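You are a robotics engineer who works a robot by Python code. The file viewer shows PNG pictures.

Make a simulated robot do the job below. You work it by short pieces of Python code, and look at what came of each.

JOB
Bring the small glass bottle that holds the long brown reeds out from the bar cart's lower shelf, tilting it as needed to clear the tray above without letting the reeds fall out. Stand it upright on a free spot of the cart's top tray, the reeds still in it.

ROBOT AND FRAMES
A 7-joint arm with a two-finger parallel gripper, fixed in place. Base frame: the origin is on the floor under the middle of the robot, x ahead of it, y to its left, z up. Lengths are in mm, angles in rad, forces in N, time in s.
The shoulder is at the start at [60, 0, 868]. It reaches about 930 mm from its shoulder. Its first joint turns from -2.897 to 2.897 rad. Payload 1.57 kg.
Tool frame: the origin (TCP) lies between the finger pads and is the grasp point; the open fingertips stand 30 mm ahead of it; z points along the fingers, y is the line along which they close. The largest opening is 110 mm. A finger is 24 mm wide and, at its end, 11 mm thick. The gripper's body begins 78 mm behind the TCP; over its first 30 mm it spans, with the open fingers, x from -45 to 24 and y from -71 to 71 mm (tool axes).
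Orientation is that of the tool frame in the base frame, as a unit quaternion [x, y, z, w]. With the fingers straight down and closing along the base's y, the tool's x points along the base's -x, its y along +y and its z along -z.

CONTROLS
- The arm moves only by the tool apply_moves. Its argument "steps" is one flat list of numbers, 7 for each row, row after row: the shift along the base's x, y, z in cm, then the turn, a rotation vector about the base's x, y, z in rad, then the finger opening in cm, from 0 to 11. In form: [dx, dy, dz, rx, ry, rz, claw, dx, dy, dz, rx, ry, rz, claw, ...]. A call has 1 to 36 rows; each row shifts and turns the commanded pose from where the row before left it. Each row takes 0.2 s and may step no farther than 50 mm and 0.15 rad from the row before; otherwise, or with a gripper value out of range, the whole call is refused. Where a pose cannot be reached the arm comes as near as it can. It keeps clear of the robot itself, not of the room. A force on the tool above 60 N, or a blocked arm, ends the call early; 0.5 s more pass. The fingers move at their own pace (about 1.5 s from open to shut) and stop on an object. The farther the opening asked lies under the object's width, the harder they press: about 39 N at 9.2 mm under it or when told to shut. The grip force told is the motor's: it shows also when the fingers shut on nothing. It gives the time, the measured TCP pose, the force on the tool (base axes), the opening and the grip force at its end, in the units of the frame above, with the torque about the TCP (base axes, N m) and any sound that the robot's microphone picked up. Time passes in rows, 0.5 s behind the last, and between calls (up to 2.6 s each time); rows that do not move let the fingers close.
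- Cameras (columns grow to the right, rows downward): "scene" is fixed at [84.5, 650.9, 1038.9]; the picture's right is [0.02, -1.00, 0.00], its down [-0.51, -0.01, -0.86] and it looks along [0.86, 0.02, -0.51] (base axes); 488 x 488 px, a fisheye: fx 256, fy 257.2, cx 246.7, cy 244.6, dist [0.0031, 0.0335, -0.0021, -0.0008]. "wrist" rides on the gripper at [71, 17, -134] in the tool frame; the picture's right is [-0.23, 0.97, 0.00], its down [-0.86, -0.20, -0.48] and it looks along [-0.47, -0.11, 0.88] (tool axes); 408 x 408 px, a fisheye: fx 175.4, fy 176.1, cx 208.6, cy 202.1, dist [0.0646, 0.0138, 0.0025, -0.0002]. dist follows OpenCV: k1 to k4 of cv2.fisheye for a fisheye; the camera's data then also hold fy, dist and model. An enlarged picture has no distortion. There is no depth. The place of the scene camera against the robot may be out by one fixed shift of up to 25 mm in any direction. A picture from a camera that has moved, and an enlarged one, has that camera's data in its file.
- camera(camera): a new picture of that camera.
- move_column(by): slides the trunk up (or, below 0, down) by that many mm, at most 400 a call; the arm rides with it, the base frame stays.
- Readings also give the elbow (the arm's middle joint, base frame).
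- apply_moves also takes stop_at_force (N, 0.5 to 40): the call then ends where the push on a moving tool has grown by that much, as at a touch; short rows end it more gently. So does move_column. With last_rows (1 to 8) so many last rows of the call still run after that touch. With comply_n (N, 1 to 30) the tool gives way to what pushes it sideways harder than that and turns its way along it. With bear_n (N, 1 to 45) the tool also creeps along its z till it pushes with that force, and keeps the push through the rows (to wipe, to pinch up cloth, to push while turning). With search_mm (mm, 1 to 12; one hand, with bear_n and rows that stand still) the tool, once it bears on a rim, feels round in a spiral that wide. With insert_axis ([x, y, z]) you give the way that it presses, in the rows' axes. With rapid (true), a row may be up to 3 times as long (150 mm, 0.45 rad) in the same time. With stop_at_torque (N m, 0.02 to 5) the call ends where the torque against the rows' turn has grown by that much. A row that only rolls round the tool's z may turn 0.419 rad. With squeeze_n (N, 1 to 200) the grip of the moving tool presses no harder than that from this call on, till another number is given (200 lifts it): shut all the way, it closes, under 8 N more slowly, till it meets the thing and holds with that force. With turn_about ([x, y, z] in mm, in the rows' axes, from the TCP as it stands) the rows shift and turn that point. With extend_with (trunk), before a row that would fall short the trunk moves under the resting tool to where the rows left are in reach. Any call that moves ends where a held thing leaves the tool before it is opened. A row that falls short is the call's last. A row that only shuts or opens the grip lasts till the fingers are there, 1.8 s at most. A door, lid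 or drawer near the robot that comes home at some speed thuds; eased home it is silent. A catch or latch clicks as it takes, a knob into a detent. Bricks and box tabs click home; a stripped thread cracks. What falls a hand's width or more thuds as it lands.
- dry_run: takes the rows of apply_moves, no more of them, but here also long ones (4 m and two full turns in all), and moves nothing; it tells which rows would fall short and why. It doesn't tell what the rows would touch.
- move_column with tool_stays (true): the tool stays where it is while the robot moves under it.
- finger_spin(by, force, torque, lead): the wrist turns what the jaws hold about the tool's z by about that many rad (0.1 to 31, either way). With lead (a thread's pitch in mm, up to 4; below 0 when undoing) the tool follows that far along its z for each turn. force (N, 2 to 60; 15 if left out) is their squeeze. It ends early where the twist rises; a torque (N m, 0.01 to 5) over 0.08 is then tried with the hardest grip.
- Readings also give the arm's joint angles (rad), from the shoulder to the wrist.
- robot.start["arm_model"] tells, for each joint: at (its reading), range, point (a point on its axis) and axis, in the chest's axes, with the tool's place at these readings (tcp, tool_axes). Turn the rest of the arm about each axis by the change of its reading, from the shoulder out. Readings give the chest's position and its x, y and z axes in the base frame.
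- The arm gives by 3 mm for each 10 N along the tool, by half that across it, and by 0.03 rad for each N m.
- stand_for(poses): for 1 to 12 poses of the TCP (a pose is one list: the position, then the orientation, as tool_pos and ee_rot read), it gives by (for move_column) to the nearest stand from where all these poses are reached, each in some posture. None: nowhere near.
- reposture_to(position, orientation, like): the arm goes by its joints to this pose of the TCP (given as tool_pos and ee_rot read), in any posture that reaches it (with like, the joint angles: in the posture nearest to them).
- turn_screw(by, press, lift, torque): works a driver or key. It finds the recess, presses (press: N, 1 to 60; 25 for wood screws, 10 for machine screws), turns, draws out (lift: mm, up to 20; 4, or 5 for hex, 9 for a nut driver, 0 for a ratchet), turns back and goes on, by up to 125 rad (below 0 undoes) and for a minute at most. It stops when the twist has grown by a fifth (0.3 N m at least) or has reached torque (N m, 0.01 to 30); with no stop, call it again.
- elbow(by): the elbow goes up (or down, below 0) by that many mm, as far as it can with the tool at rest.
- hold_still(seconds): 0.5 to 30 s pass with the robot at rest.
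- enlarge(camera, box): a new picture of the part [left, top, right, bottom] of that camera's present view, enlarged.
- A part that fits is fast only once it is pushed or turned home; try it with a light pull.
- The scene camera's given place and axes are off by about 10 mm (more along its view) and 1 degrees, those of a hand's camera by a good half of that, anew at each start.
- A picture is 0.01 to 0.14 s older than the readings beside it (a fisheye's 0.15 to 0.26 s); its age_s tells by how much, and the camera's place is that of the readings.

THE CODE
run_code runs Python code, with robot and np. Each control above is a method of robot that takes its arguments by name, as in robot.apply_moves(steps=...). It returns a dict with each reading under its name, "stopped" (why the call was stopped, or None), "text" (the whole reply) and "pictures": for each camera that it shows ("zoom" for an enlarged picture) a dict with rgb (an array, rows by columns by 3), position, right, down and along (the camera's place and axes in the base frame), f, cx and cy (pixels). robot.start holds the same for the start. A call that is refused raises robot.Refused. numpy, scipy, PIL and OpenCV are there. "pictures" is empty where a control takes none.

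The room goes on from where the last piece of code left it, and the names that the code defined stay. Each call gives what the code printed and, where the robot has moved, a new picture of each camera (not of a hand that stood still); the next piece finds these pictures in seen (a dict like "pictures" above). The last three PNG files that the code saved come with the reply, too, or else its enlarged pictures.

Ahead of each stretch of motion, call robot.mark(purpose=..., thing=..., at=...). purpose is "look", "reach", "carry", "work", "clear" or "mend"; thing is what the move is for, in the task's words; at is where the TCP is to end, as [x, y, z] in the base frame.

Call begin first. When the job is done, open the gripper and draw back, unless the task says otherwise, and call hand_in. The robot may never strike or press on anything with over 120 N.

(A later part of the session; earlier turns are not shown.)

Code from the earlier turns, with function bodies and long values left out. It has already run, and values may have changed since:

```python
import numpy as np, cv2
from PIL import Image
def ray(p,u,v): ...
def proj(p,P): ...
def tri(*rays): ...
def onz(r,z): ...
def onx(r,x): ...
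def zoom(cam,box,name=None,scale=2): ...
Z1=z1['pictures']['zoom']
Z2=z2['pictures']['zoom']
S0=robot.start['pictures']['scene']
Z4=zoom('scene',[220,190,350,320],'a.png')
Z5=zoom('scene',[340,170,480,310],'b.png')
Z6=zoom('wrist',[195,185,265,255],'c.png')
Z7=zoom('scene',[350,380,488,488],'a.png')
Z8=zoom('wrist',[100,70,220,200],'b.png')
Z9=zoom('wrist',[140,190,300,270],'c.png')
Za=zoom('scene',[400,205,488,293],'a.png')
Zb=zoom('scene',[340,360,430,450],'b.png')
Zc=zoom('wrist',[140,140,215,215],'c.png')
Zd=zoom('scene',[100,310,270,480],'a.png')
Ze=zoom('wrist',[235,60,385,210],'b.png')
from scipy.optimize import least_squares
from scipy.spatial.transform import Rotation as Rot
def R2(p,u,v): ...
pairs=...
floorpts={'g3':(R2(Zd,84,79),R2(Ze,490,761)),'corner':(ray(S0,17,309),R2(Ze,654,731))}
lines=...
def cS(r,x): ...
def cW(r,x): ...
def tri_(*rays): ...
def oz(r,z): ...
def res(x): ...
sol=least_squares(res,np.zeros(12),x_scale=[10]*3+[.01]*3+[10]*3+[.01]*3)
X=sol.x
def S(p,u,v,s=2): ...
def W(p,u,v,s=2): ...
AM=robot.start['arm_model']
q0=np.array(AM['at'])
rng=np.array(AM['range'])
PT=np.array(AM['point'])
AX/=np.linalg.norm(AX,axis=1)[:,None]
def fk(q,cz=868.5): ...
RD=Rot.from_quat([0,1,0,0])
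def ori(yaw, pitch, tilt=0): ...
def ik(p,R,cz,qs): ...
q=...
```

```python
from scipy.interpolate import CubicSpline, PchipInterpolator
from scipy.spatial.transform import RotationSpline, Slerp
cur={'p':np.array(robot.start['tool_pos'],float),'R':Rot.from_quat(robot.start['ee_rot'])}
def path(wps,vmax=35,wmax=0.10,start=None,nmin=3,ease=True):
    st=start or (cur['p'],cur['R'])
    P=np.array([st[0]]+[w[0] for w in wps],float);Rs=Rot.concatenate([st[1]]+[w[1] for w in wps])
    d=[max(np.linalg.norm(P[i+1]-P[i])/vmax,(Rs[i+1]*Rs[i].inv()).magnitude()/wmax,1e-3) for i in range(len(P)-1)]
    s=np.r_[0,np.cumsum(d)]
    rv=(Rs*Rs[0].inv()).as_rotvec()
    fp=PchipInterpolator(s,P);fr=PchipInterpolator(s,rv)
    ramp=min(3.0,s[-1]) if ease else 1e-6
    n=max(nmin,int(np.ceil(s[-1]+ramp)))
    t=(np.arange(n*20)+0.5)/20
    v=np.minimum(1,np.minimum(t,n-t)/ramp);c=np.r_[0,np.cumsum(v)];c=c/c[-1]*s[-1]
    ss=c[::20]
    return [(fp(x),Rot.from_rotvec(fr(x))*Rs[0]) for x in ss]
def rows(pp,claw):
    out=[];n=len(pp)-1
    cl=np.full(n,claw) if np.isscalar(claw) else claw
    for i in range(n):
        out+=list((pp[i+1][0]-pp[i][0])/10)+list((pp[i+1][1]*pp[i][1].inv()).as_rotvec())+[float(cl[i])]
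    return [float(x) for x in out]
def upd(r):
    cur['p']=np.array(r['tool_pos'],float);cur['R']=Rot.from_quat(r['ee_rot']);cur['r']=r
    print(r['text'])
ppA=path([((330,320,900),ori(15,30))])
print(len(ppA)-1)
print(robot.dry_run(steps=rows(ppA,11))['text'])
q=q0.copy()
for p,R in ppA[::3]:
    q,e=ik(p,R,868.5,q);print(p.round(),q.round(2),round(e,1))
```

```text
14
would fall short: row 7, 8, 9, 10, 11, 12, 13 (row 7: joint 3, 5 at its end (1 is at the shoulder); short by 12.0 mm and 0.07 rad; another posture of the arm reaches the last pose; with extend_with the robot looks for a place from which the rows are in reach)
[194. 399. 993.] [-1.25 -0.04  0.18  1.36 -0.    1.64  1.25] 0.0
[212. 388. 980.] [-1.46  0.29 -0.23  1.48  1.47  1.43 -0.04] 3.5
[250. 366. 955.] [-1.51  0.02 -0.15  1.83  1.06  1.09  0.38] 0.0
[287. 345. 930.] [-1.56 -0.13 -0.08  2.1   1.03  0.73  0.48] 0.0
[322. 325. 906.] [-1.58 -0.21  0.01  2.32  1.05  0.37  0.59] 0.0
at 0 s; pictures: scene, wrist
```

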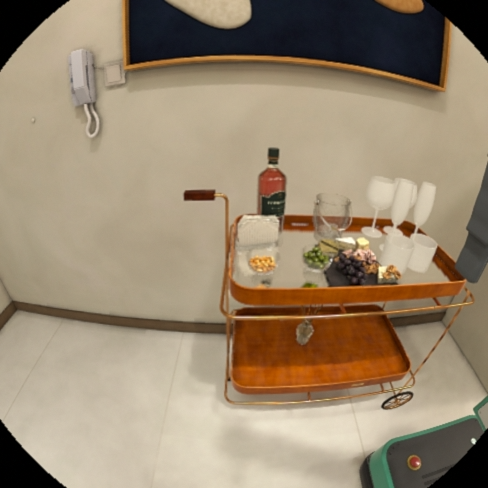

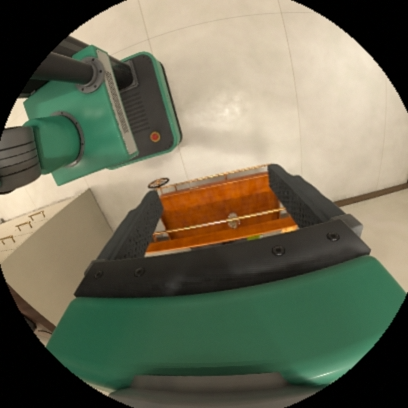

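```python
qA,e=ik(np.array([330,370,900.]),ori(25,30),868.5,np.array([-1.3,-0.35,0.5,1.9,0.7,0.1,0.4]))
print(qA.round(2),e)
n=14
t=np.linspace(0,1,n+1);s=t*t*(3-2*t)
p00,R00,_=fk(q0)
ppA=[]
for x in s:
    p,R,_=fk(q0+(qA-q0)*x)
    ppA.append((p+(cur['p']-p00)*(1-x),Rot.from_matrix(R)))
rw=np.array(rows(ppA,11)).reshape(-1,7)
print([p.round() for p,_ in ppA[::2]],np.linalg.norm(rw[:,3:6],axis=1).max(),np.linalg.norm(rw[:,:3],axis=1).max())
print(robot.dry_run(steps=rows(ppA,11))['text'])
```

```text
[-1.5  -0.47  0.51  2.06  0.89  0.22  0.47] 0.00020852097583409055
[array([194., 399., 993.]), array([194., 407., 981.]), array([202., 423., 953.]), array([225., 432., 919.]), array([262., 422., 895.]), array([299., 400., 889.]), array([323., 379., 895.]), array([330., 370., 900.])] 0.14154368028374137 2.3039619610334947
every row is in reach
at 0 s; pictures: scene, wrist
```

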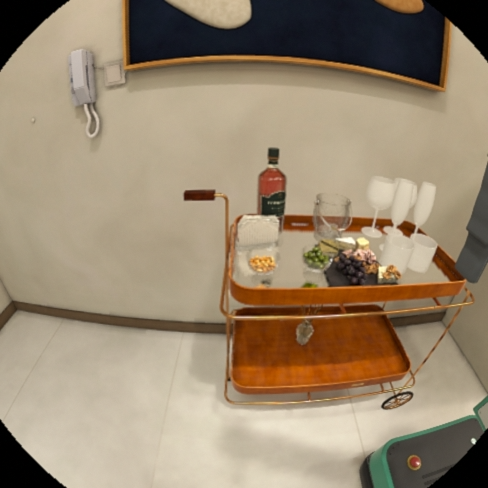

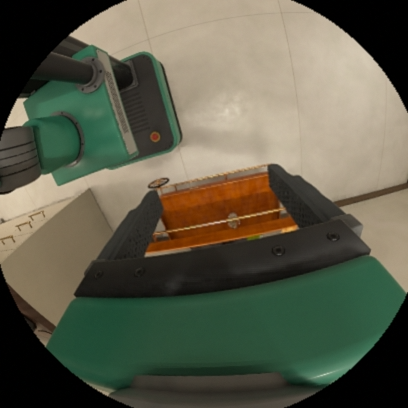

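```python
robot.mark(purpose='reach',thing='small glass bottle with the reeds',at=[330,370,900])
r=robot.apply_moves(steps=rows(ppA,11));upd(r)
```

```text
time_s: 3.3
tool_pos: [330.2, 371.0, 899.6]
ee_rot: [-0.188, 0.846, 0.109, 0.487]
ft_force: [0.3, -0.1, -0.2]
moment: [-0.02, 0.0, 0.04]
opening: 110.4
gripper_force: 0.1
joint angles: [-1.496, -0.433, 0.449, 2.098, 0.88, 0.213, 0.478]
elbow: [57.2, -24.0, 1165.7]
joints allow a turn about the tool's z of: [2.618, -3.491]
trunk travel left (down, up): [-275.0, 315.0]
chest position: [1.3, 0.0, 868.5]
chest axes: [[1.0, 0.0, 0.0], [0.0, 1.0, 0.0], [0.0, 0.0, 1.0]]
at 3 s; pictures: scene, wrist
```

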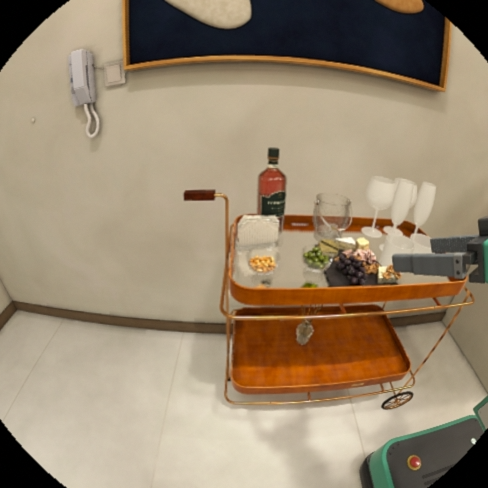

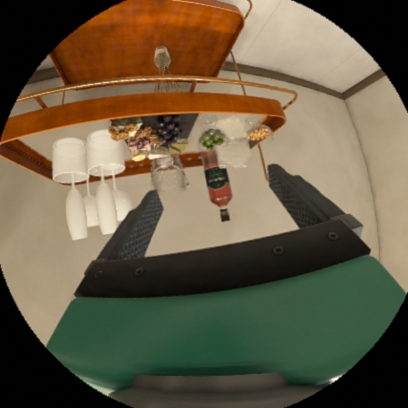

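```python
def flip(z):
    z=dict(z);h,w=z['rgb'].shape[:2]
    z['rgb']=z['rgb'][::-1,::-1].copy();z['right']=-np.array(z['right']);z['down']=-np.array(z['down']);z['cx']=w-1-z['cx'];z['cy']=h-1-z['cy']
    return z
def wz(box,name):
    z=flip(robot.enlarge(camera='wrist',box=box)['pictures']['zoom']);z['toolR']=cur['R'];z['toolp']=cur['p'].copy()
    Image.fromarray(z['rgb']).resize((816,816),Image.LANCZOS).save(name);return z
WA=seen['wrist'];SA=seen['scene']
A1=wz([130,35,200,105],'a.png')
A2=wz([0,80,130,210],'b.png')
A3=wz([170,70,310,210],'c.png')
```

```text
at 3 s; pictures: a.png, b.png, c.png
```

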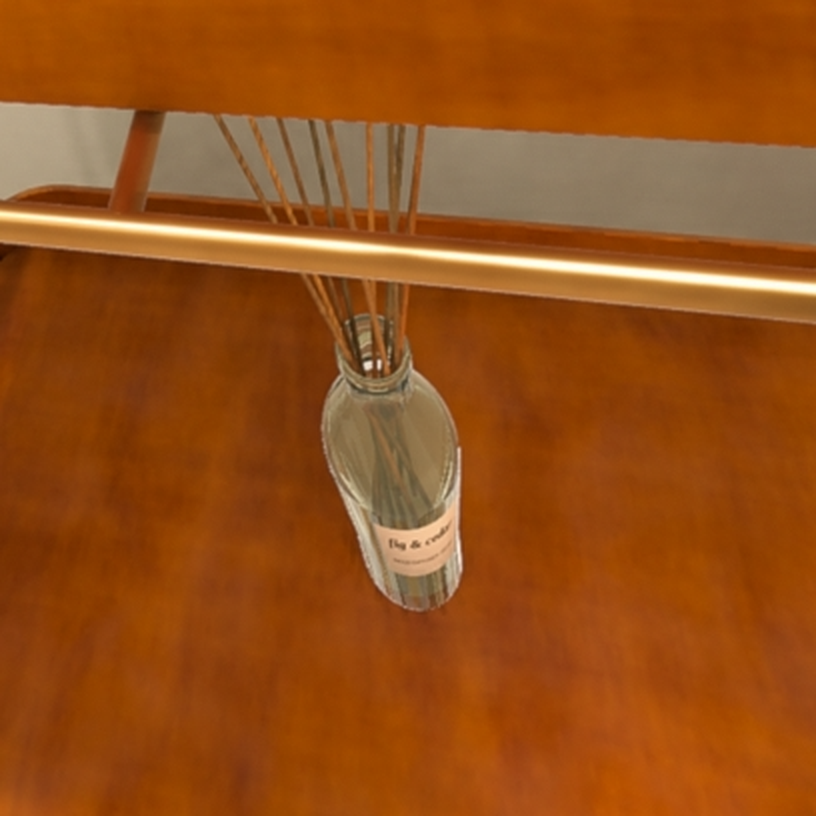

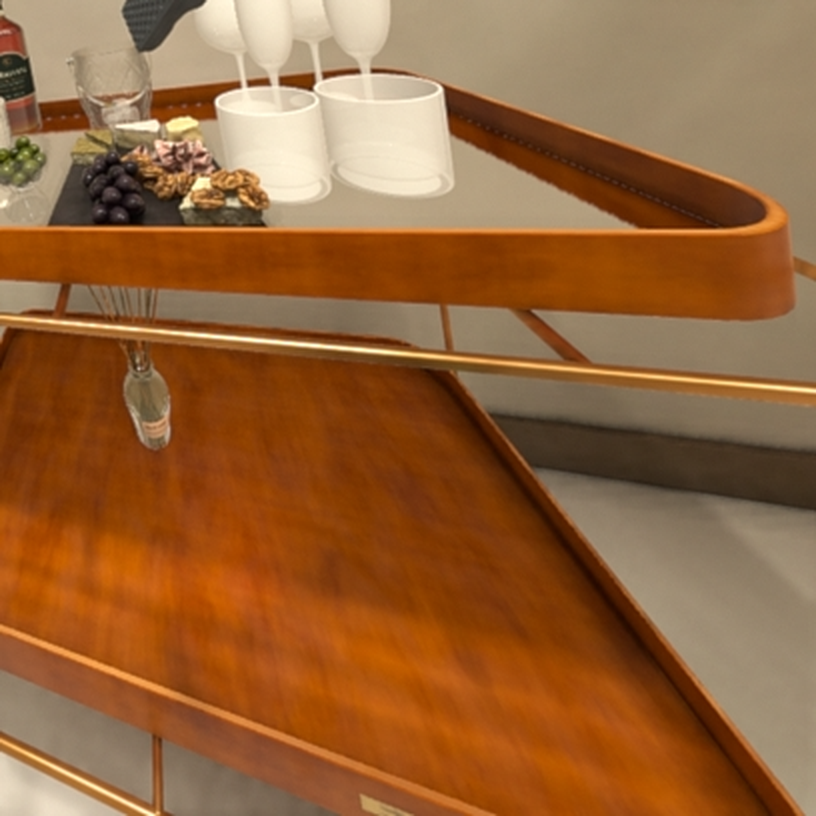

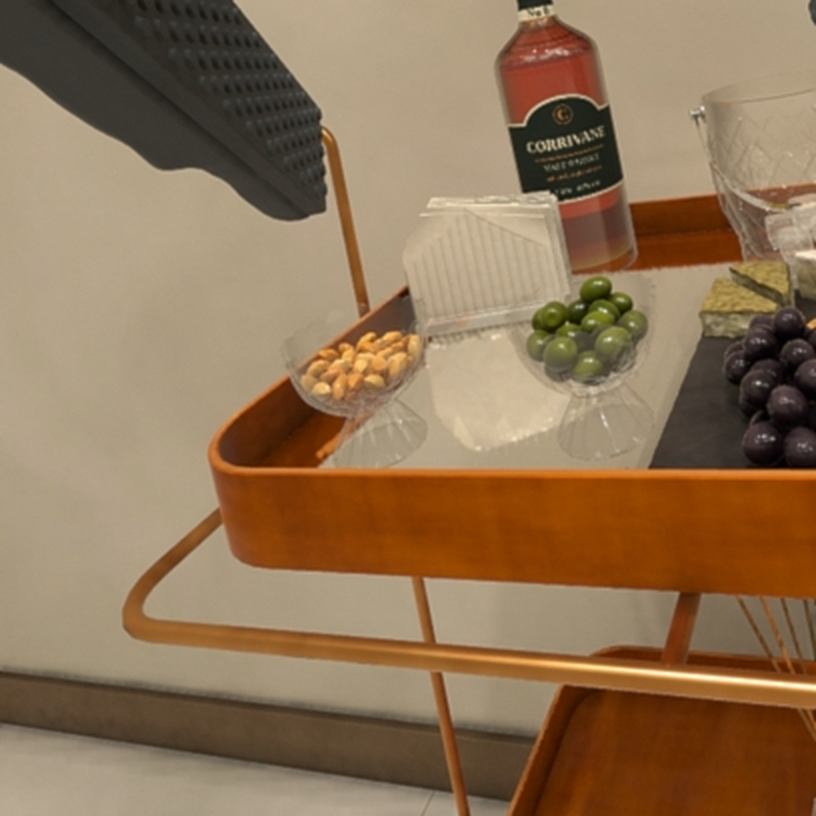

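```python
SA1=zoom('scene',[385,205,488,308],'a.png')
A4=wz([40,0,200,160],'b.png')
A5=wz([140,130,240,230],'c.png')
```

```text
at 3 s; pictures: a.png, b.png, c.png
```

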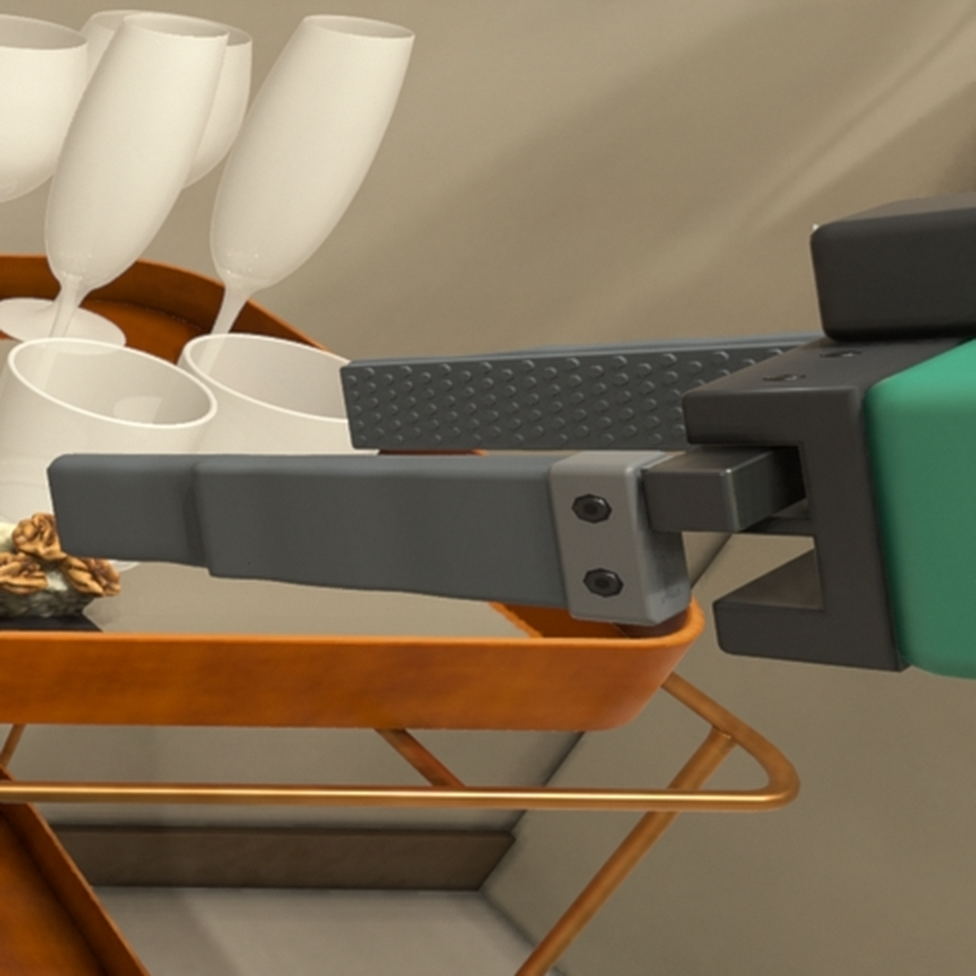

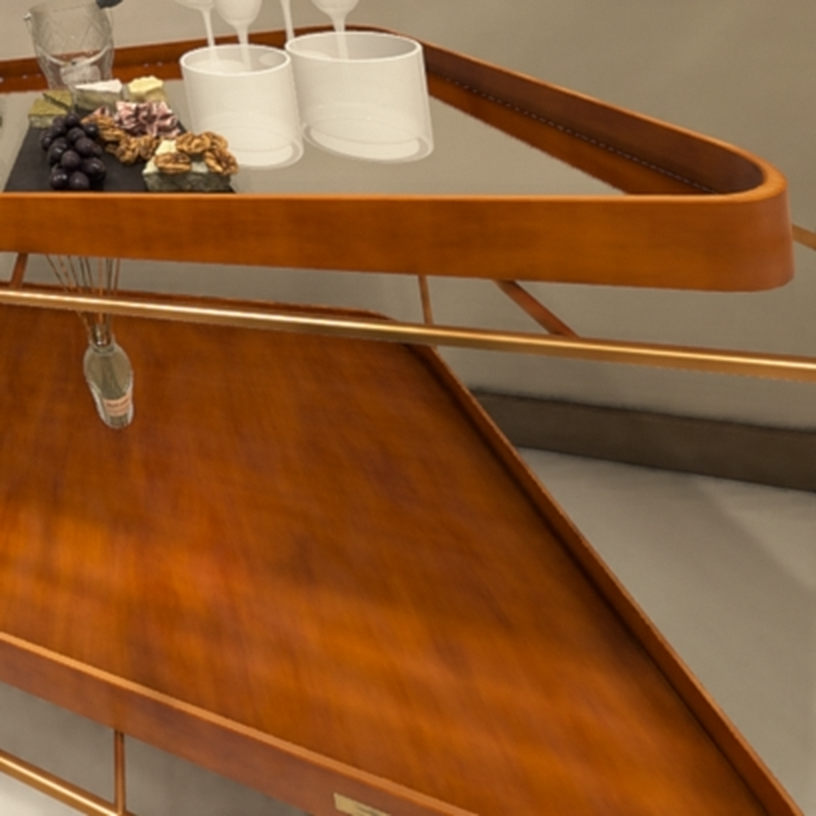

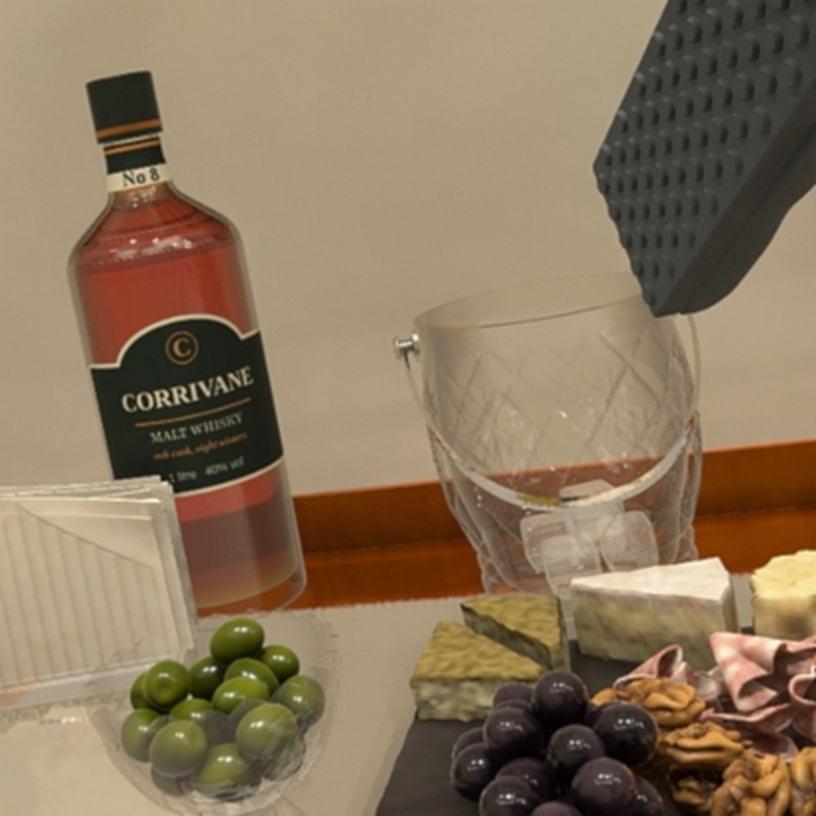

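```python
print('cross',tri(R2(Z6,468,380),R2(A1,120,232)), tri(S(Z2,463,240,1),R2(A1,120,232)))
print('crossR',tri(R2(Z9,82,415),R2(A2,595,372)),tri(S(Za,418,906),R2(A2,595,372)))
print('neck',tri(R2(Z6,443,468),R2(A1,372,348)),tri(S(Z2,238,272,1),R2(A1,372,348)))
print('lowL',tri(R2(Z9,421,131),R2(A2,158,812)))
print('C',tri(S(Z4,428,63),R2(A5,182,348)))
print('knob',tri(S(Z4,690,104),R2(A5,400,347)))
for sy in (1,-1):
    print(cur['p']+cur['R'].apply([-12,sy*66,30]))
```

```text
cross (array([449. , 431.7, 656.6]), [2.5, 2.5]) (array([440.4, 428.8, 667. ]), [3.7, 3.7])
crossR (array([460.8, 128.1, 643.6]), [3.6, 3.6]) (array([447. , 135. , 661.1]), [3.6, 3.6])
neck (array([693. , 421.8, 375.9]), [1.8, 1.8]) (array([701.2, 424.8, 365.9]), [0.4, 0.4])
lowL (array([451.2, 431.6, 218.9]), [1.6, 1.6])
C (array([753.3, 558.4, 828.9]), [0.6, 0.6])
knob (array([743. , 453.7, 816.5]), [1.0, 1.0])
[331.15021148 444.33485317 895.00691724]
[387.14663587 324.8008819  894.83322435]
at 3 s; pictures: none, as the robot has not moved
```

```python
robot.mark(purpose='reach',thing='small glass bottle with the reeds',at=[330,370,630])
r=robot.move_column(by=-270);upd(r)
```

```text
time_s: 7.7
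tool_pos: [331.3, 370.1, 630.8]
ee_rot: [-0.188, 0.846, 0.109, 0.487]
ft_force: [0.0, -0.3, -1.1]
moment: [-0.01, 0.03, 0.01]
opening: 110.4
gripper_force: 0.1
joint angles: [-1.497, -0.435, 0.459, 2.089, 0.881, 0.211, 0.482]
elbow: [56.4, -21.6, 895.9]
trunk travel left (down, up): [-5.0, 585.0]
chest position: [0.0, 1.1, 599.6]
chest axes: [[1.0, 0.0, 0.0], [0.0, 1.0, -0.0001], [0.0, 0.0001, 1.0]]
at 8 s; pictures: scene, wrist
```

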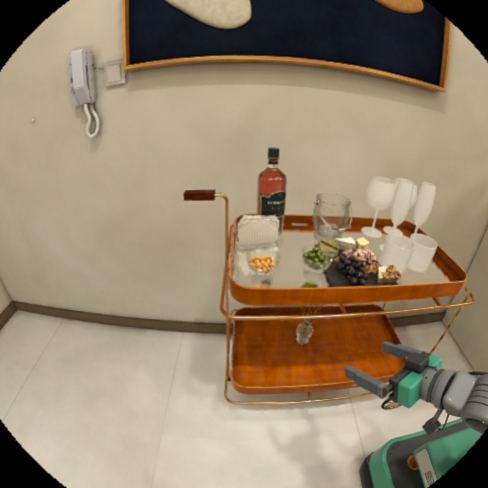

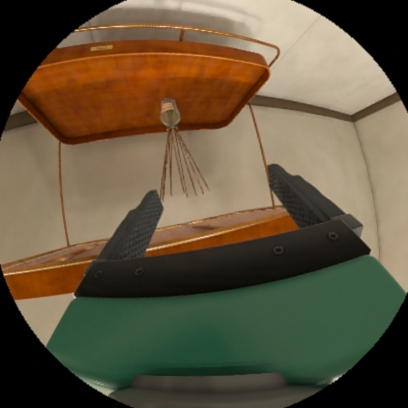

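```python
WB=seen['wrist'];SB=seen['scene']
B1=wz([115,90,245,220],'a.png')
B2=wz([135,80,205,150],'b.png')
SB1=zoom('scene',[335,315,488,468],'c.png')
```

```text
at 8 s; pictures: a.png, b.png, c.png
```

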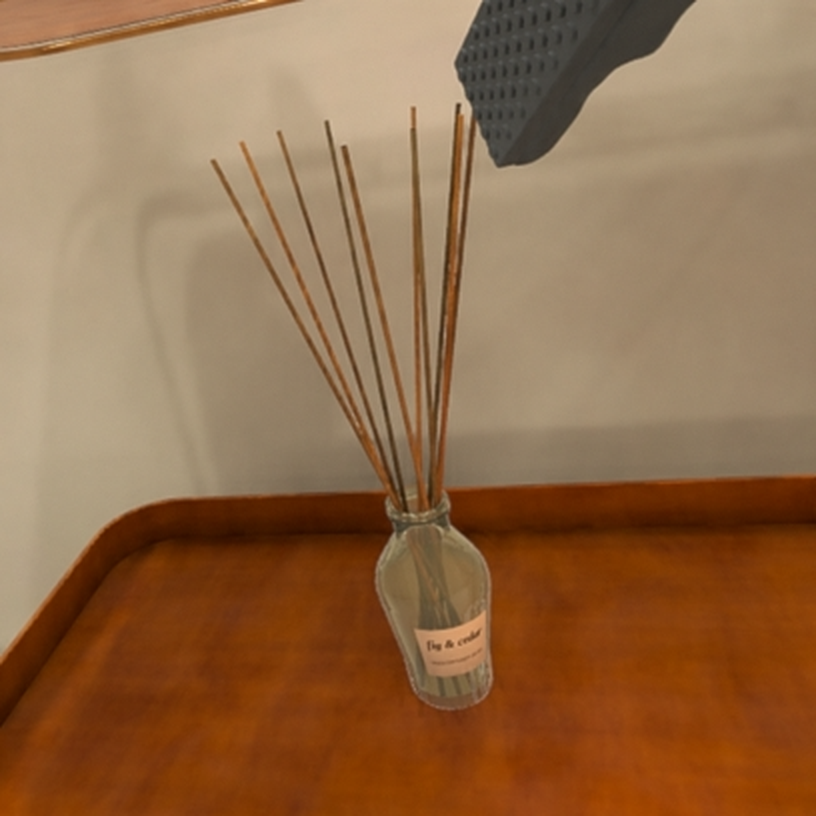

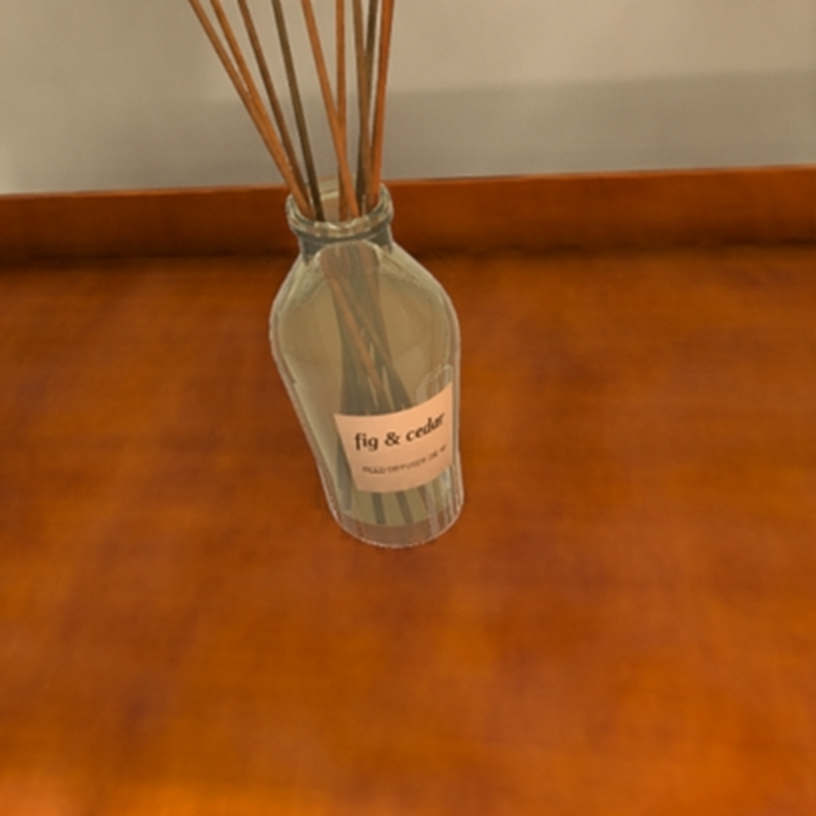

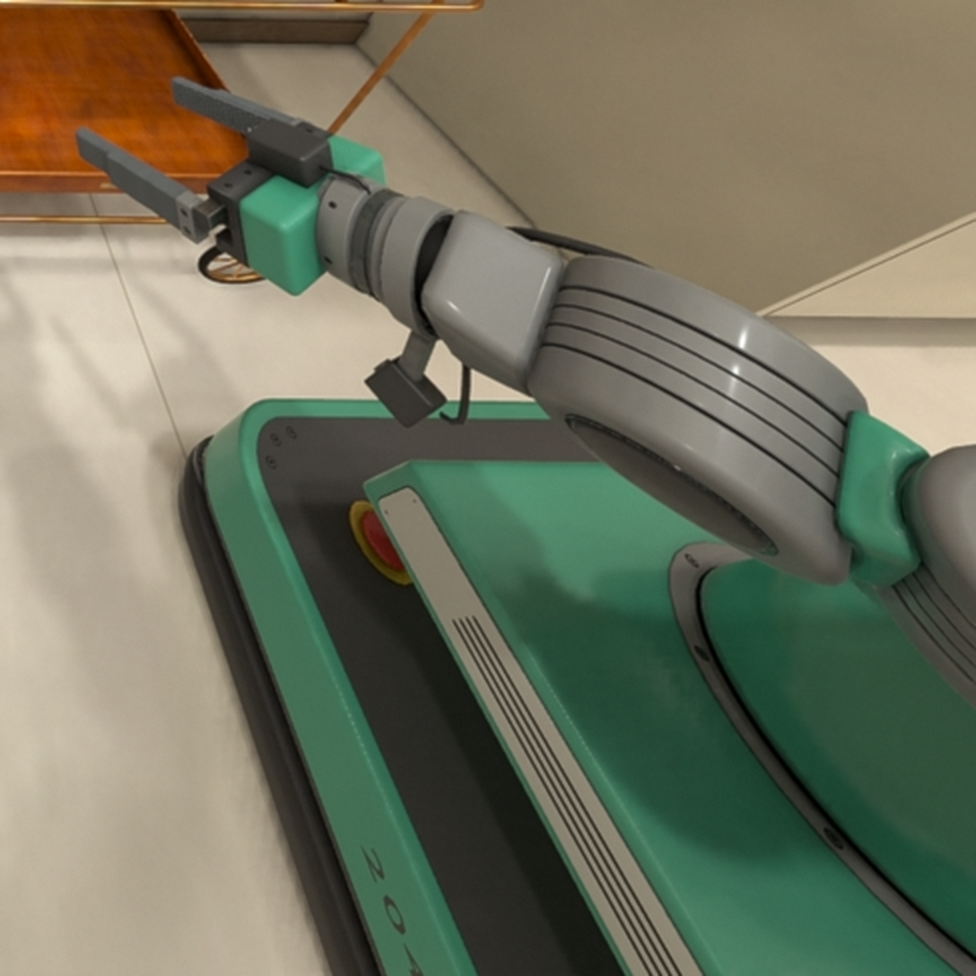

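```python
B3=wz([80,10,200,130],'a.png')
B4=wz([140,160,300,260],'b.png')
B5=wz([0,170,150,320],'c.png')
```

```text
at 8 s; pictures: a.png, b.png, c.png
```

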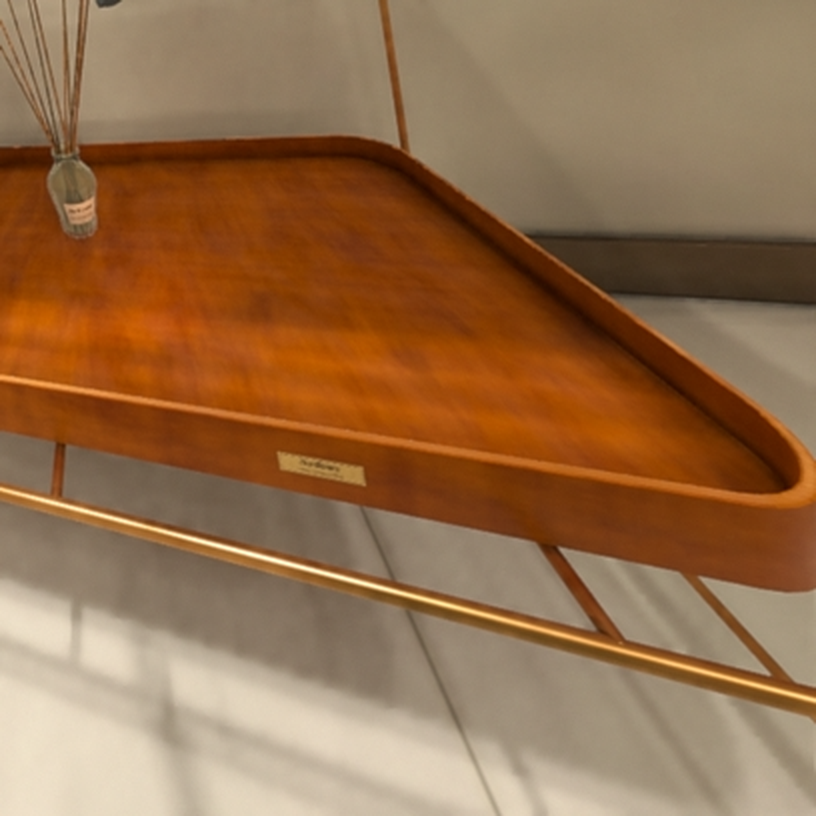

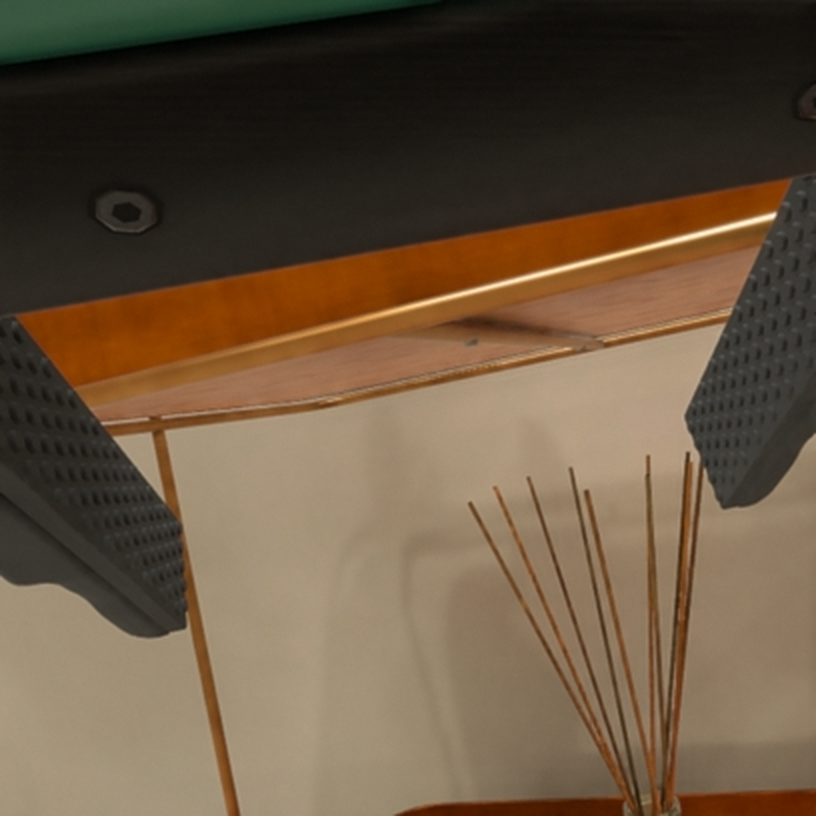

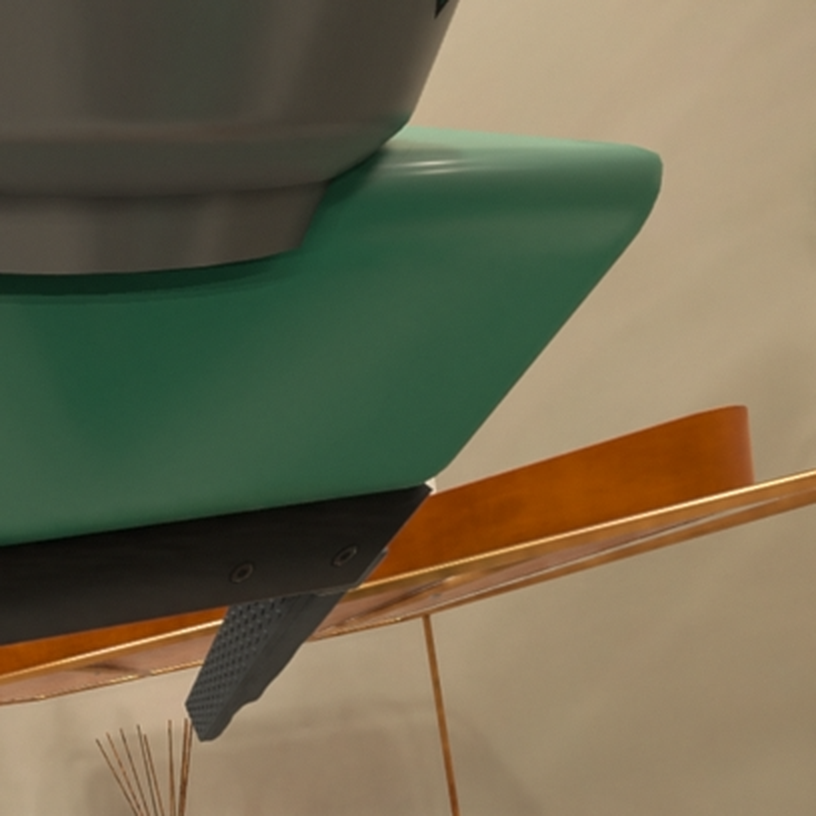

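```python
POSE={'0':(np.array(robot.start['tool_pos'],float),Rot.from_quat(robot.start['ee_rot'])),'A':(A1['toolp'],A1['toolR']),'B':(B1['toolp'],B1['toolR'])}
obs={
's1':[('S',R2(Zb,594,797)),('0',R2(Zc,299,111))],
's2':[('S',R2(Zb,555,815)),('0',R2(Zc,336,90))],
's3':[('S',R2(Zb,543,872)),('0',R2(Zc,357,47))],
'hub':[('S',R2(Zb,490,374)),('0',R2(Zc,227,481))],
'plate':[('S',R2(Zb,160,185)),('0',R2(Zc,605,535)),('B',R2(B3,322,468))],
'lowR':[('S',R2(Zb,360,272)),('0',R2(Zc,402,504)),('B',R2(B3,627,655))],
'lowL':[('S',ray(Z1,133,384)),('0',R2(Z9,421,131)),('A',R2(A2,158,815)),('B',R2(B3,55,506))],
'c1':[('S',R2(Z7,667,322)),('0',R2(Z8,316,572))],
'c2':[('S',R2(Z7,600,350)),('0',R2(Z8,347,558))],
'btn':[('S',R2(Z7,320,496)),('0',R2(Z8,449,499))],
'cross':[('S',ray(Z2,463,242)),('0',R2(Z6,468,378)),('A',R2(A1,120,234))],
'crossR':[('S',R2(Za,422,908)),('0',R2(Z9,82,415)),('A',R2(A2,598,374))],
'label':[('S',ray(Z2,243,368)),('A',R2(A1,417,544)),('B',R2(B2,393,438))],
'neck':[('S',ray(Z2,238,270)),('0',R2(Z6,443,468)),('A',R2(A1,372,348)),('B',R2(B2,339,205))],
'C':[('S',R2(Z4,428,63)),('A',R2(A5,182,348))],
'knob':[('S',R2(Z4,690,104)),('A',R2(A5,400,347))],
}
def TP(k,v): return POSE[k][0]+POSE[k][1].apply(v)
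known=[('S',R2(Za,630,690),TP('0',[0,66,30]),3),('S',R2(SA1,347,407),TP('A',[0,-55.2,30]),1.5),('S',R2(SA1,57,505),TP('A',[0,66,30]),2.5),
('S',R2(SB1,174,91),TP('B',[0,-55.2,30]),2),('S',R2(SB1,79,141),TP('B',[0,66,30]),2.5),
('B',R2(B4,185,575),TP('B',[0,55.2,30]),1),('B',R2(B4,704,460),TP('B',[0,-55.2,30]),1)]
def cor(k,r,x):
    if k=='S': return cS(r,x)
    R=POSE[k][1]
    return r[0]+R.apply(x[6:9]),(R*Rot.from_rotvec(x[9:12])*R.inv()).apply(r[1])
def res2(x):
    r=list(x[0:3]/16)+list(x[3:6]/0.012)+list(x[6:9]/4)+list(x[9:12]/0.007)
    for k,o in obs.items():
        rs=[cor(a,b,x) for a,b in o];P=tri_(*rs)
        for oo,d in rs: r+=list(np.cross(P-oo,d)/(0.002*np.linalg.norm(P-oo)))
    for k,(a,b) in floorpts.items():
        r+=list((oz(cor('S',a,x),0)-oz(cor('0',b,x),0))[:2]/(8 if k=='g3' else 25))
    for A,B in lines:
        a0,a1=[oz(cS(q,x),0) for q in A]; t=(a1-a0)/np.linalg.norm(a1-a0); n=np.array([-t[1],t[0],0])
        for q in B: r.append((oz(cor('0',q,x),0)-a0)@n/2.5)
    for k,rr,P,s in known:
        o,d=cor(k,rr,x);r+=list(np.cross(P-o,d)/s)
    return np.array(r)
def fit():
    global X
    sol=least_squares(res2,np.zeros(12),x_scale=[10]*3+[.01]*3+[10]*3+[.01]*3,loss='soft_l1')
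    X=sol.x;print(X.round(4),sol.cost,len(sol.fun))
    for k,o in obs.items(): print(k,tri(*[cor(a,b,X) for a,b in o]))
    for k,rr,P,s in known:
        o,d=cor(k,rr,X);print(k,np.cross(P-o,d).round(1),end=' ')
    print()
fit()
def V(k,p,u,v): return cor(k,R2(p,u,v),X)
```

```text
[-19.8874  -3.7626  29.5185  -0.011    0.0035  -0.022   -4.9681  -3.47     4.7423   0.0003   0.0133   0.0052] 21.17679826144183 164
s1 (array([229.3, 163.9, 250.3]), [0.3, 0.3])
s2 (array([224.3, 184.1, 249.6]), [0.1, 0.1])
s3 (array([208.3, 200.1, 249.2]), [0.1, 0.1])
hub (array([453.1, -10.8,  69.8]), [0.4, 0.4])
plate (array([468.9, 248. , 262.6]), [0.4, 0.7, 0.8])
lowR (array([435.7, 142. , 236.9]), [0.6, 0.9, 1.0])
lowL (array([438. , 425.8, 234.9]), [1.0, 0.9, 2.0, 1.8])
c1 (array([161. , 188. , 681.6]), [0.0, 0.0])
c2 (array([161.1, 186.4, 638. ]), [0.1, 0.1])
btn (array([158.7, 129.1, 251.2]), [0.2, 0.2])
cross (array([437.3, 425.3, 666.5]), [0.5, 0.9, 0.4])
crossR (array([429.8, 148.2, 674.6]), [1.0, 2.3, 1.5])
label (array([667.1, 411.9, 299.1]), [1.2, 1.3, 0.5])
neck (array([690. , 418.1, 367. ]), [1.6, 4.7, 4.2, 0.9])
C (array([748.6, 551.8, 823.5]), [0.3, 0.3])
knob (array([735.2, 448.5, 812.1]), [0.2, 0.2])
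S [-0.2  0.  -0.3] S [-0.1  0.  -0.2] S [-0.8 -1.  -0. ] S [-0.1  0.7 -0.6] S [-0.7 -1.1  0.1] B [-0.2  0.6  1.4] B [-0.1  0.2 -0.5]
at 8 s; pictures: none, as the robot has not moved
```

```python
print('base front',tri(V('B',B2,397,547),V('A',A1,422,610)))
print('neck',tri(V('B',B2,339,205),cor('S',ray(Z2,238,270),X)))
def closest_axis(r,c):
    o,d=r; t=((np.array(c)-o[:2])@d[:2])/(d[:2]@d[:2]); P=o+t*d
    return round(float(np.cross(d[:2]/np.linalg.norm(d[:2]),P[:2]-c)),1),round(float(P[2]),1)
c=np.array([689,417.])
for n,uv in {'baseL':(330,510),'baseR':(464,503),'midL':(308,440),'midR':(459,430),'m2L':(285,385),'m2R':(459,375),'shL':(270,335),'shR':(460,325),'sh2L':(277,295),'sh2R':(445,290),'nkL':(299,245),'nkR':(392,235),'lipL':(286,210),'lipR':(393,203)}.items():
    print(n,closest_axis(V('B',B2,*uv),c))
for n,uv in {'baseL':(188,378),'baseR':(250,385),'shL':(182,305),'shR':(278,318),'lipL':(211,268),'lipR':(266,274)}.items():
    print('S',n,closest_axis(cor('S',ray(Z2,*uv),X),c))
tips=[(213,160),(242,142),(279,131),(327,121),(345,146),(414,107),(414,128),(458,103),(461,115),(474,108)]
for uv in tips: print('tip',closest_axis(V('B',B1,*uv),c))
# rims: lines along y seen from above and from low
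def line_pt(rA,rB1,rB2):
    n=np.cross(rB1[1],rB2[1]);o,d=rA;return (o+d*((rB1[0]-o)@n)/(d@n)).round(1)
print('low rim top',line_pt(V('0',Zc,605,562),V('B',B3,10,380),V('B',B3,600,473)),line_pt(V('A',A4,240,722),V('B',B3,10,380),V('B',B3,600,473)))
print('low rim bottom',line_pt(V('S',Zb,160,205),V('B',B3,10,434),V('B',B3,600,556)))
print('rail',line_pt(V('A',A1,400,265),V('B',B4,100,398),V('B',B4,760,230)),line_pt(V('0',Z6,400,398),V('B',B4,100,398),V('B',B4,760,230)))
print('rail under',onx(V('B',B4,500,308),437),'back rail',onx(V('B',B4,600,346),860))
print('top rim',line_pt(V('0',Z6,400,622),V('A',A2,100,228),V('A',A2,650,232)),line_pt(V('S',Za,400,725),V('A',A2,100,228),V('A',A2,650,232)))
print('top bottom',line_pt(V('0',Z6,400,500),V('A',A2,100,285),V('A',A2,650,316)))
print('back rim low',line_pt(V('S',Z4,700,857),V('B',B1,200,497),V('B',B1,800,475)), line_pt(V('A',A1,600,228),V('B',B1,200,497),V('B',B1,800,475)))
# camera housing in tool frame
pB,RB=POSE['B']
for v in ([71,17,-134],[91,17,-134],[71,17,-164],[0,0,-243],[-45,0,-78]): 
    P=pB+RB.apply(v); 
    o=np.array(SB1['position'])+X[:3]; Pc=np.array(SB1['position'])+Rot.from_rotvec(X[3:6]).inv().apply(P-o)
    print(v,(proj(SB1,Pc)*2).round())
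for uv in [(365,380),(410,428),(446,400),(460,422),(385,360)]:
    o,d=V('S',SB1,*uv);o=RB.inv().apply(o-pB);d=RB.inv().apply(d)
    print(uv,[(o+d*(y-o[1])/d[1]).round() for y in (0,17,35)])
```

```text
base front (array([677.8, 418.6, 252.7]), [0.5, 0.5])
neck (array([691.4, 418.9, 365.1]), [0.2, 0.2])
baseL (24.3, 261.0)
baseR (-20.7, 258.2)
midL (27.0, 286.9)
midR (-23.7, 284.2)
m2L (31.0, 307.5)
m2R (-27.2, 303.6)
shL (32.7, 325.8)
shR (-30.6, 321.1)
sh2L (27.7, 339.2)
sh2R (-28.0, 333.6)
nkL (17.1, 355.0)
nkR (-14.2, 354.2)
lipL (19.1, 367.8)
lipR (-16.5, 365.3)
S baseL (22.0, 248.9)
S baseR (-20.0, 260.8)
S shL (34.5, 321.0)
S shR (-28.4, 334.1)
S lipL (20.0, 362.1)
S lipR (-15.1, 370.3)
tip (74.8, 578.8)
tip (57.3, 585.1)
tip (36.2, 586.8)
tip (9.4, 587.0)
tip (2.5, 571.7)
tip (-37.8, 585.9)
tip (-35.7, 574.7)
tip (-60.7, 584.1)
tip (-61.1, 577.6)
tip (-68.3, 580.2)
low rim top [473.8 248.9 285.5] [481.8 328.  275. ]
low rim bottom [470.7 240.8 237.4]
rail [434.9 358.4 667.9] [438.  405.1 667.9]
rail under [437.  384.5 664.5] back rail [860.  420.5 662.7]
top rim [471.8 393.3 720. ] [474.8 139.3 717.1]
top bottom [466.5 399.1 675.6]
back rim low [854.  333.5 286.8] [863.1 306.2 281.9]
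[71, 17, -134] [364. 349.]
[91, 17, -134] [369. 379.]
[71, 17, -164] [432. 394.]
[0, 0, -243] [684. 391.]
[-45, 0, -78] [252. 119.]
(365, 380) [array([ 114.,    0., -122.]), array([  94.,   17., -132.]), array([  73.,   35., -142.])]
(410, 428) [array([ 126.,    0., -142.]), array([ 105.,   17., -151.]), array([  84.,   35., -160.])]
(446, 400) [array([  87.,    0., -162.]), array([  68.,   17., -170.]), array([  48.,   35., -178.])]
(460, 422) [array([  96.,    0., -167.]), array([  77.,   17., -174.]), array([  56.,   35., -182.])]
(385, 360) [array([  87.,    0., -135.]), array([  69.,   17., -144.]), array([  49.,   35., -153.])]
at 8 s; pictures: none, as the robot has not moved
```

```python
print('lower floor at back',onx(V('B',B1,600,526),853),onx(V('B',B1,600,484),857))
print('mirror junction right',line_pt(V('A',A2,600,174),V('S',Za,400,588),V('S',Za,595,720)),line_pt(V('A',A2,700,220),V('S',Za,400,588),V('S',Za,595,720)))
print('rim right',line_pt(V('A',A2,600,137),V('S',Za,345,455),V('S',Za,540,582)))
print('mirror junction back',line_pt(V('S',Z4,550,262),V('A',A5,320,547),V('A',A5,800,505)), onx(V('A',A5,380,542),853),onx(V('S',Z4,550,262),853))
print('olive foot',tri(V('S',Z4,670,637),V('A',A3,604,425)))
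def circ(rs,z):
    P=np.array([oz(r,z)[:2] for r in rs]);A=np.c_[2*P,np.ones(len(P))];s=np.linalg.lstsq(A,(P**2).sum(1),rcond=None)[0];rr=np.sqrt(s[2]+s[0]**2+s[1]**2)
    return s[:2].round(1),round(rr,1),(np.linalg.norm(P-s[:2],axis=1)-rr).std().round(1)
T2S=[V('S',Z5,*p) for p in [(385,480),(430,462),(500,472),(567,520),(535,535),(450,522)]]
T2A=[V('A',A2,*p) for p in [(314,87),(370,74),(425,79),(443,90),(400,100),(345,98)]]
T1S=[V('S',Z5,*p) for p in [(241,482),(280,466),(350,477),(413,520),(380,538),(300,524)]]
T1A=[V('A',A2,*p) for p in [(216,98),(260,87),(305,90),(319,99),(280,112),(235,110)]]
for z in (750,760,770,780): print(z,circ(T2S,z),circ(T2A,z),'|',circ(T1S,z),circ(T1A,z))
for z in (680,688):
    print(z,'t2 base',circ([V('A',A2,*p) for p in [(333,172),(360,189),(410,197),(445,193),(454,181)]],z),'t1 base',circ([V('A',A2,*p) for p in [(268,201),(295,203),(320,198),(331,185)]],z))
    print('slate',oz(V('S',Z5,318,708),z+6).round(),oz(V('S',Z5,205,605),z+6).round(),oz(V('A',A2,266,224),z+6).round())
print('walnut',tri(V('S',Z5,312,662),V('A',A2,253,198)))
def segd(a,b,x0=437,z0=667):
    t=np.linspace(0,1,60)[:,None];P=a+(b-a)*t
    return np.hypot(P[:,0]-x0,P[:,2]-z0).min().round()
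q=np.array(cur['r']['joint angles'])
for p in [(480,340,470),(560,350,400),(620,378,355),(692,419,320),(685,419,335),(640,419,368),(560,419,372),(470,425,372),(400,440,372),(330,460,380)]:
    q,e=ik(np.array(p,float),ori(30,30),599.6,q);pts=fk(q,599.6)[2]
    print(p,q.round(2),pts[3].round(),pts[4].round(),pts[5].round(),segd(pts[3],pts[4]))
```

```text
lower floor at back [853.  326.4 255.3] [857.  321.3 283.9]
mirror junction right [653.8 -35.9 652. ] [532.5  16.1 686.4]
rim right [565.7  29.9 728.6]
mirror junction back [815.7 478.  703. ] [853.  507.6 690.9] [853.  469.6 684.8]
olive foot (array([549. , 481. , 692.7]), [1.2, 1.2])
750 (array([637.4, 107.1]), np.float64(46.4), np.float64(1.9)) (array([663.8, 114.4]), np.float64(47.7), np.float64(1.1)) | (array([630.4, 201.6]), np.float64(43.8), np.float64(0.7)) (array([657.6, 216.5]), np.float64(47.0), np.float64(1.7))
760 (array([619.4, 124.1]), np.float64(44.9), np.float64(1.9)) (array([633.6, 127.6]), np.float64(44.6), np.float64(1.1)) | (array([612.6, 215.6]), np.float64(42.4), np.float64(0.7)) (array([627.8, 223.1]), np.float64(43.9), np.float64(1.6))
770 (array([601.4, 141.1]), np.float64(43.5), np.float64(1.8)) (array([603.3, 140.8]), np.float64(41.5), np.float64(1.0)) | (array([594.9, 229.6]), np.float64(41.1), np.float64(0.7)) (array([598. , 229.8]), np.float64(40.9), np.float64(1.5))
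780 (array([583.4, 158. ]), np.float64(42.0), np.float64(1.8)) (array([573.1, 154. ]), np.float64(38.5), np.float64(0.9)) | (array([577.1, 243.6]), np.float64(39.7), np.float64(0.7)) (array([568.2, 236.4]), np.float64(37.9), np.float64(1.4))
680 t2 base (array([615.8, 134.6]), np.float64(41.6), np.float64(0.5)) t1 base (array([612.8, 228.2]), np.float64(44.0), np.float64(0.0))
slate [515. 250. 686.] [610. 264. 686.] [529. 259. 686.]
688 t2 base (array([600.9, 141.2]), np.float64(40.2), np.float64(0.5)) t1 base (array([597.9, 231.4]), np.float64(42.4), np.float64(0.0))
slate [506. 258. 694.] [599. 272. 694.] [517. 261. 694.]
walnut (array([509.8, 268.5, 720.6]), [0.4, 0.4])
(480, 340, 470) [-0.85 -0.14  0.68  1.98  0.3  -0.39  0.29] [120.  68. 869.] [252. 218. 652.] [298. 235. 591.] 185.0
(560, 350, 400) [-0.69  0.21  0.7   1.69  0.16 -0.49  0.16] [198. 114. 819.] [340. 229. 587.] [378. 245. 521.] 125.0
(620, 378, 355) [-0.65  0.5   0.65  1.41  0.12 -0.46  0.11] [246. 140. 766.] [399. 255. 541.] [438. 273. 476.] 102.0
(692, 419, 320) [-0.62  0.86  0.51  1.06  0.09 -0.33  0.08] [287. 162. 698.] [465. 290. 500.] [510. 314. 441.] 91.0
(685, 419, 335) [-0.63  0.8   0.52  1.11  0.1  -0.33  0.09] [280. 161. 712.] [458. 290. 515.] [503. 314. 456.] 86.0
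(640, 419, 368) [-0.69  0.6   0.57  1.3   0.16 -0.36  0.14] [251. 158. 755.] [413. 293. 549.] [458. 314. 489.] 92.0
(560, 419, 372) [-0.83  0.43  0.65  1.51  0.29 -0.45  0.29] [208. 162. 785.] [335. 300. 556.] [378. 314. 493.] 143.0
(470, 425, 372) [-1.05  0.3   0.72  1.67  0.51 -0.47  0.53] [159. 171. 800.] [240. 313. 554.] [288. 320. 493.] 222.0
(400, 440, 372) [-1.26  0.26  0.76  1.71  0.69 -0.4   0.73] [118. 183. 802.] [164. 327. 548.] [218. 335. 493.] 290.0
(330, 460, 380) [-1.48  0.24  0.77  1.72  0.82 -0.26  0.89] [ 76. 189. 803.] [ 89. 339. 550.] [148. 355. 501.] 353.0
at 8 s; pictures: none, as the robot has not moved
```

```python
RG=ori(30,27);G=np.array([692,419,320.]);zG=RG.apply([0,0,1])
PRE=G-120*zG;print(PRE)
ppB=path([((400,345,505),ori(27,29)),((500,335,425),RG),(PRE,RG)],vmax=36)
print(len(ppB)-1,[p.round() for p,_ in ppB])
print(robot.dry_run(steps=rows(ppB,11))['text'])
```

```text
[599.40388581 365.53960855 374.47885997]
14 [array([331., 370., 631.]), array([333., 369., 625.]), array([339., 365., 608.]), array([351., 359., 580.]), array([368., 353., 549.]), array([388., 348., 521.]), array([409., 344., 495.]), array([434., 340., 471.]), array([463., 337., 449.]), array([493., 335., 429.]), array([522., 337., 412.]), array([553., 346., 395.]), array([578., 356., 383.]), array([594., 363., 377.]), array([599., 366., 374.])]
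every row is in reach
at 8 s; pictures: scene, wrist
```

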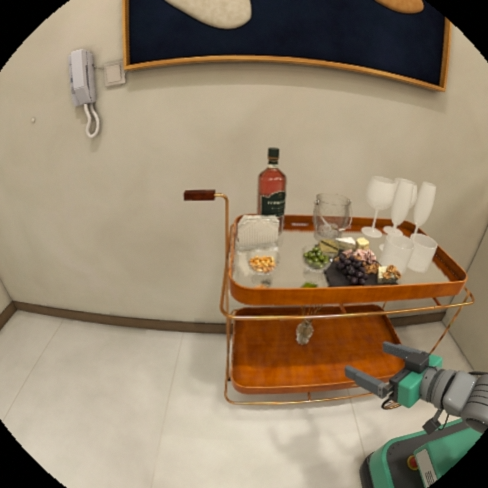

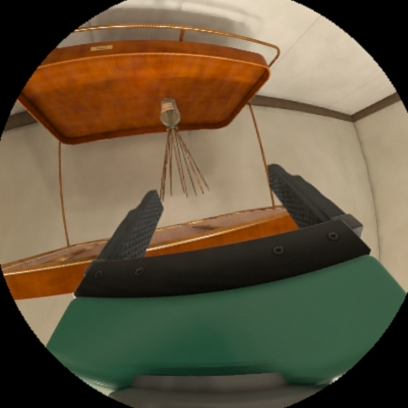

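```python
robot.mark(purpose='reach',thing='small glass bottle with the reeds',at=[float(x) for x in PRE.round()])
r=robot.apply_moves(steps=rows(ppB,11));upd(r)
```

```text
time_s: 10.8
tool_pos: [600.5, 363.1, 372.4]
ee_rot: [-0.22, 0.823, 0.135, 0.505]
ft_force: [-0.6, -0.1, 0.6]
moment: [-0.01, 0.0, -0.01]
opening: 110.4
gripper_force: 0.0
joint angles: [-0.653, 0.386, 0.719, 1.501, 0.136, -0.559, 0.131]
elbow: [228.5, 131.2, 781.5]
joints allow a turn about the tool's z of: [2.793, -3.142]
trunk travel left (down, up): [-5.0, 585.0]
chest position: [0.0, 1.1, 599.5]
chest axes: [[1.0, 0.0, 0.0], [0.0, 1.0, -0.0001], [0.0, 0.0001, 1.0]]
at 11 s; pictures: scene, wrist
```

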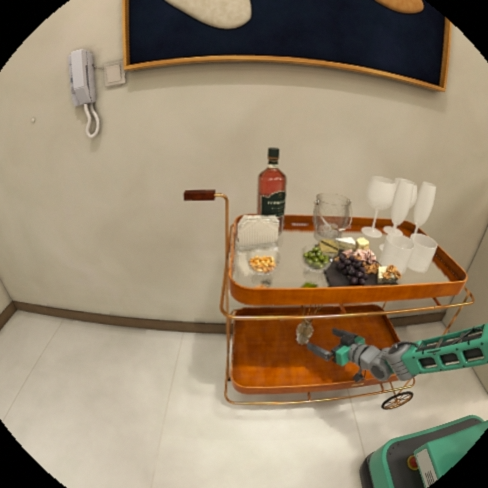

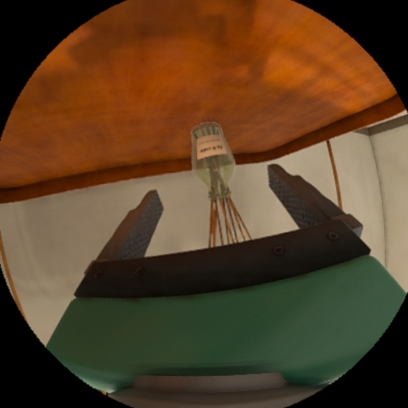

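```python
WC=seen['wrist'];SC=seen['scene']
C1=wz([160,110,265,215],'a.png');POSE['C']=(C1['toolp'],C1['toolR'])
C2=wz([140,140,290,290],'b.png')
SC1=zoom('scene',[285,250,488,453],'c.png')
```

```text
at 11 s; pictures: a.png, b.png, c.png
```

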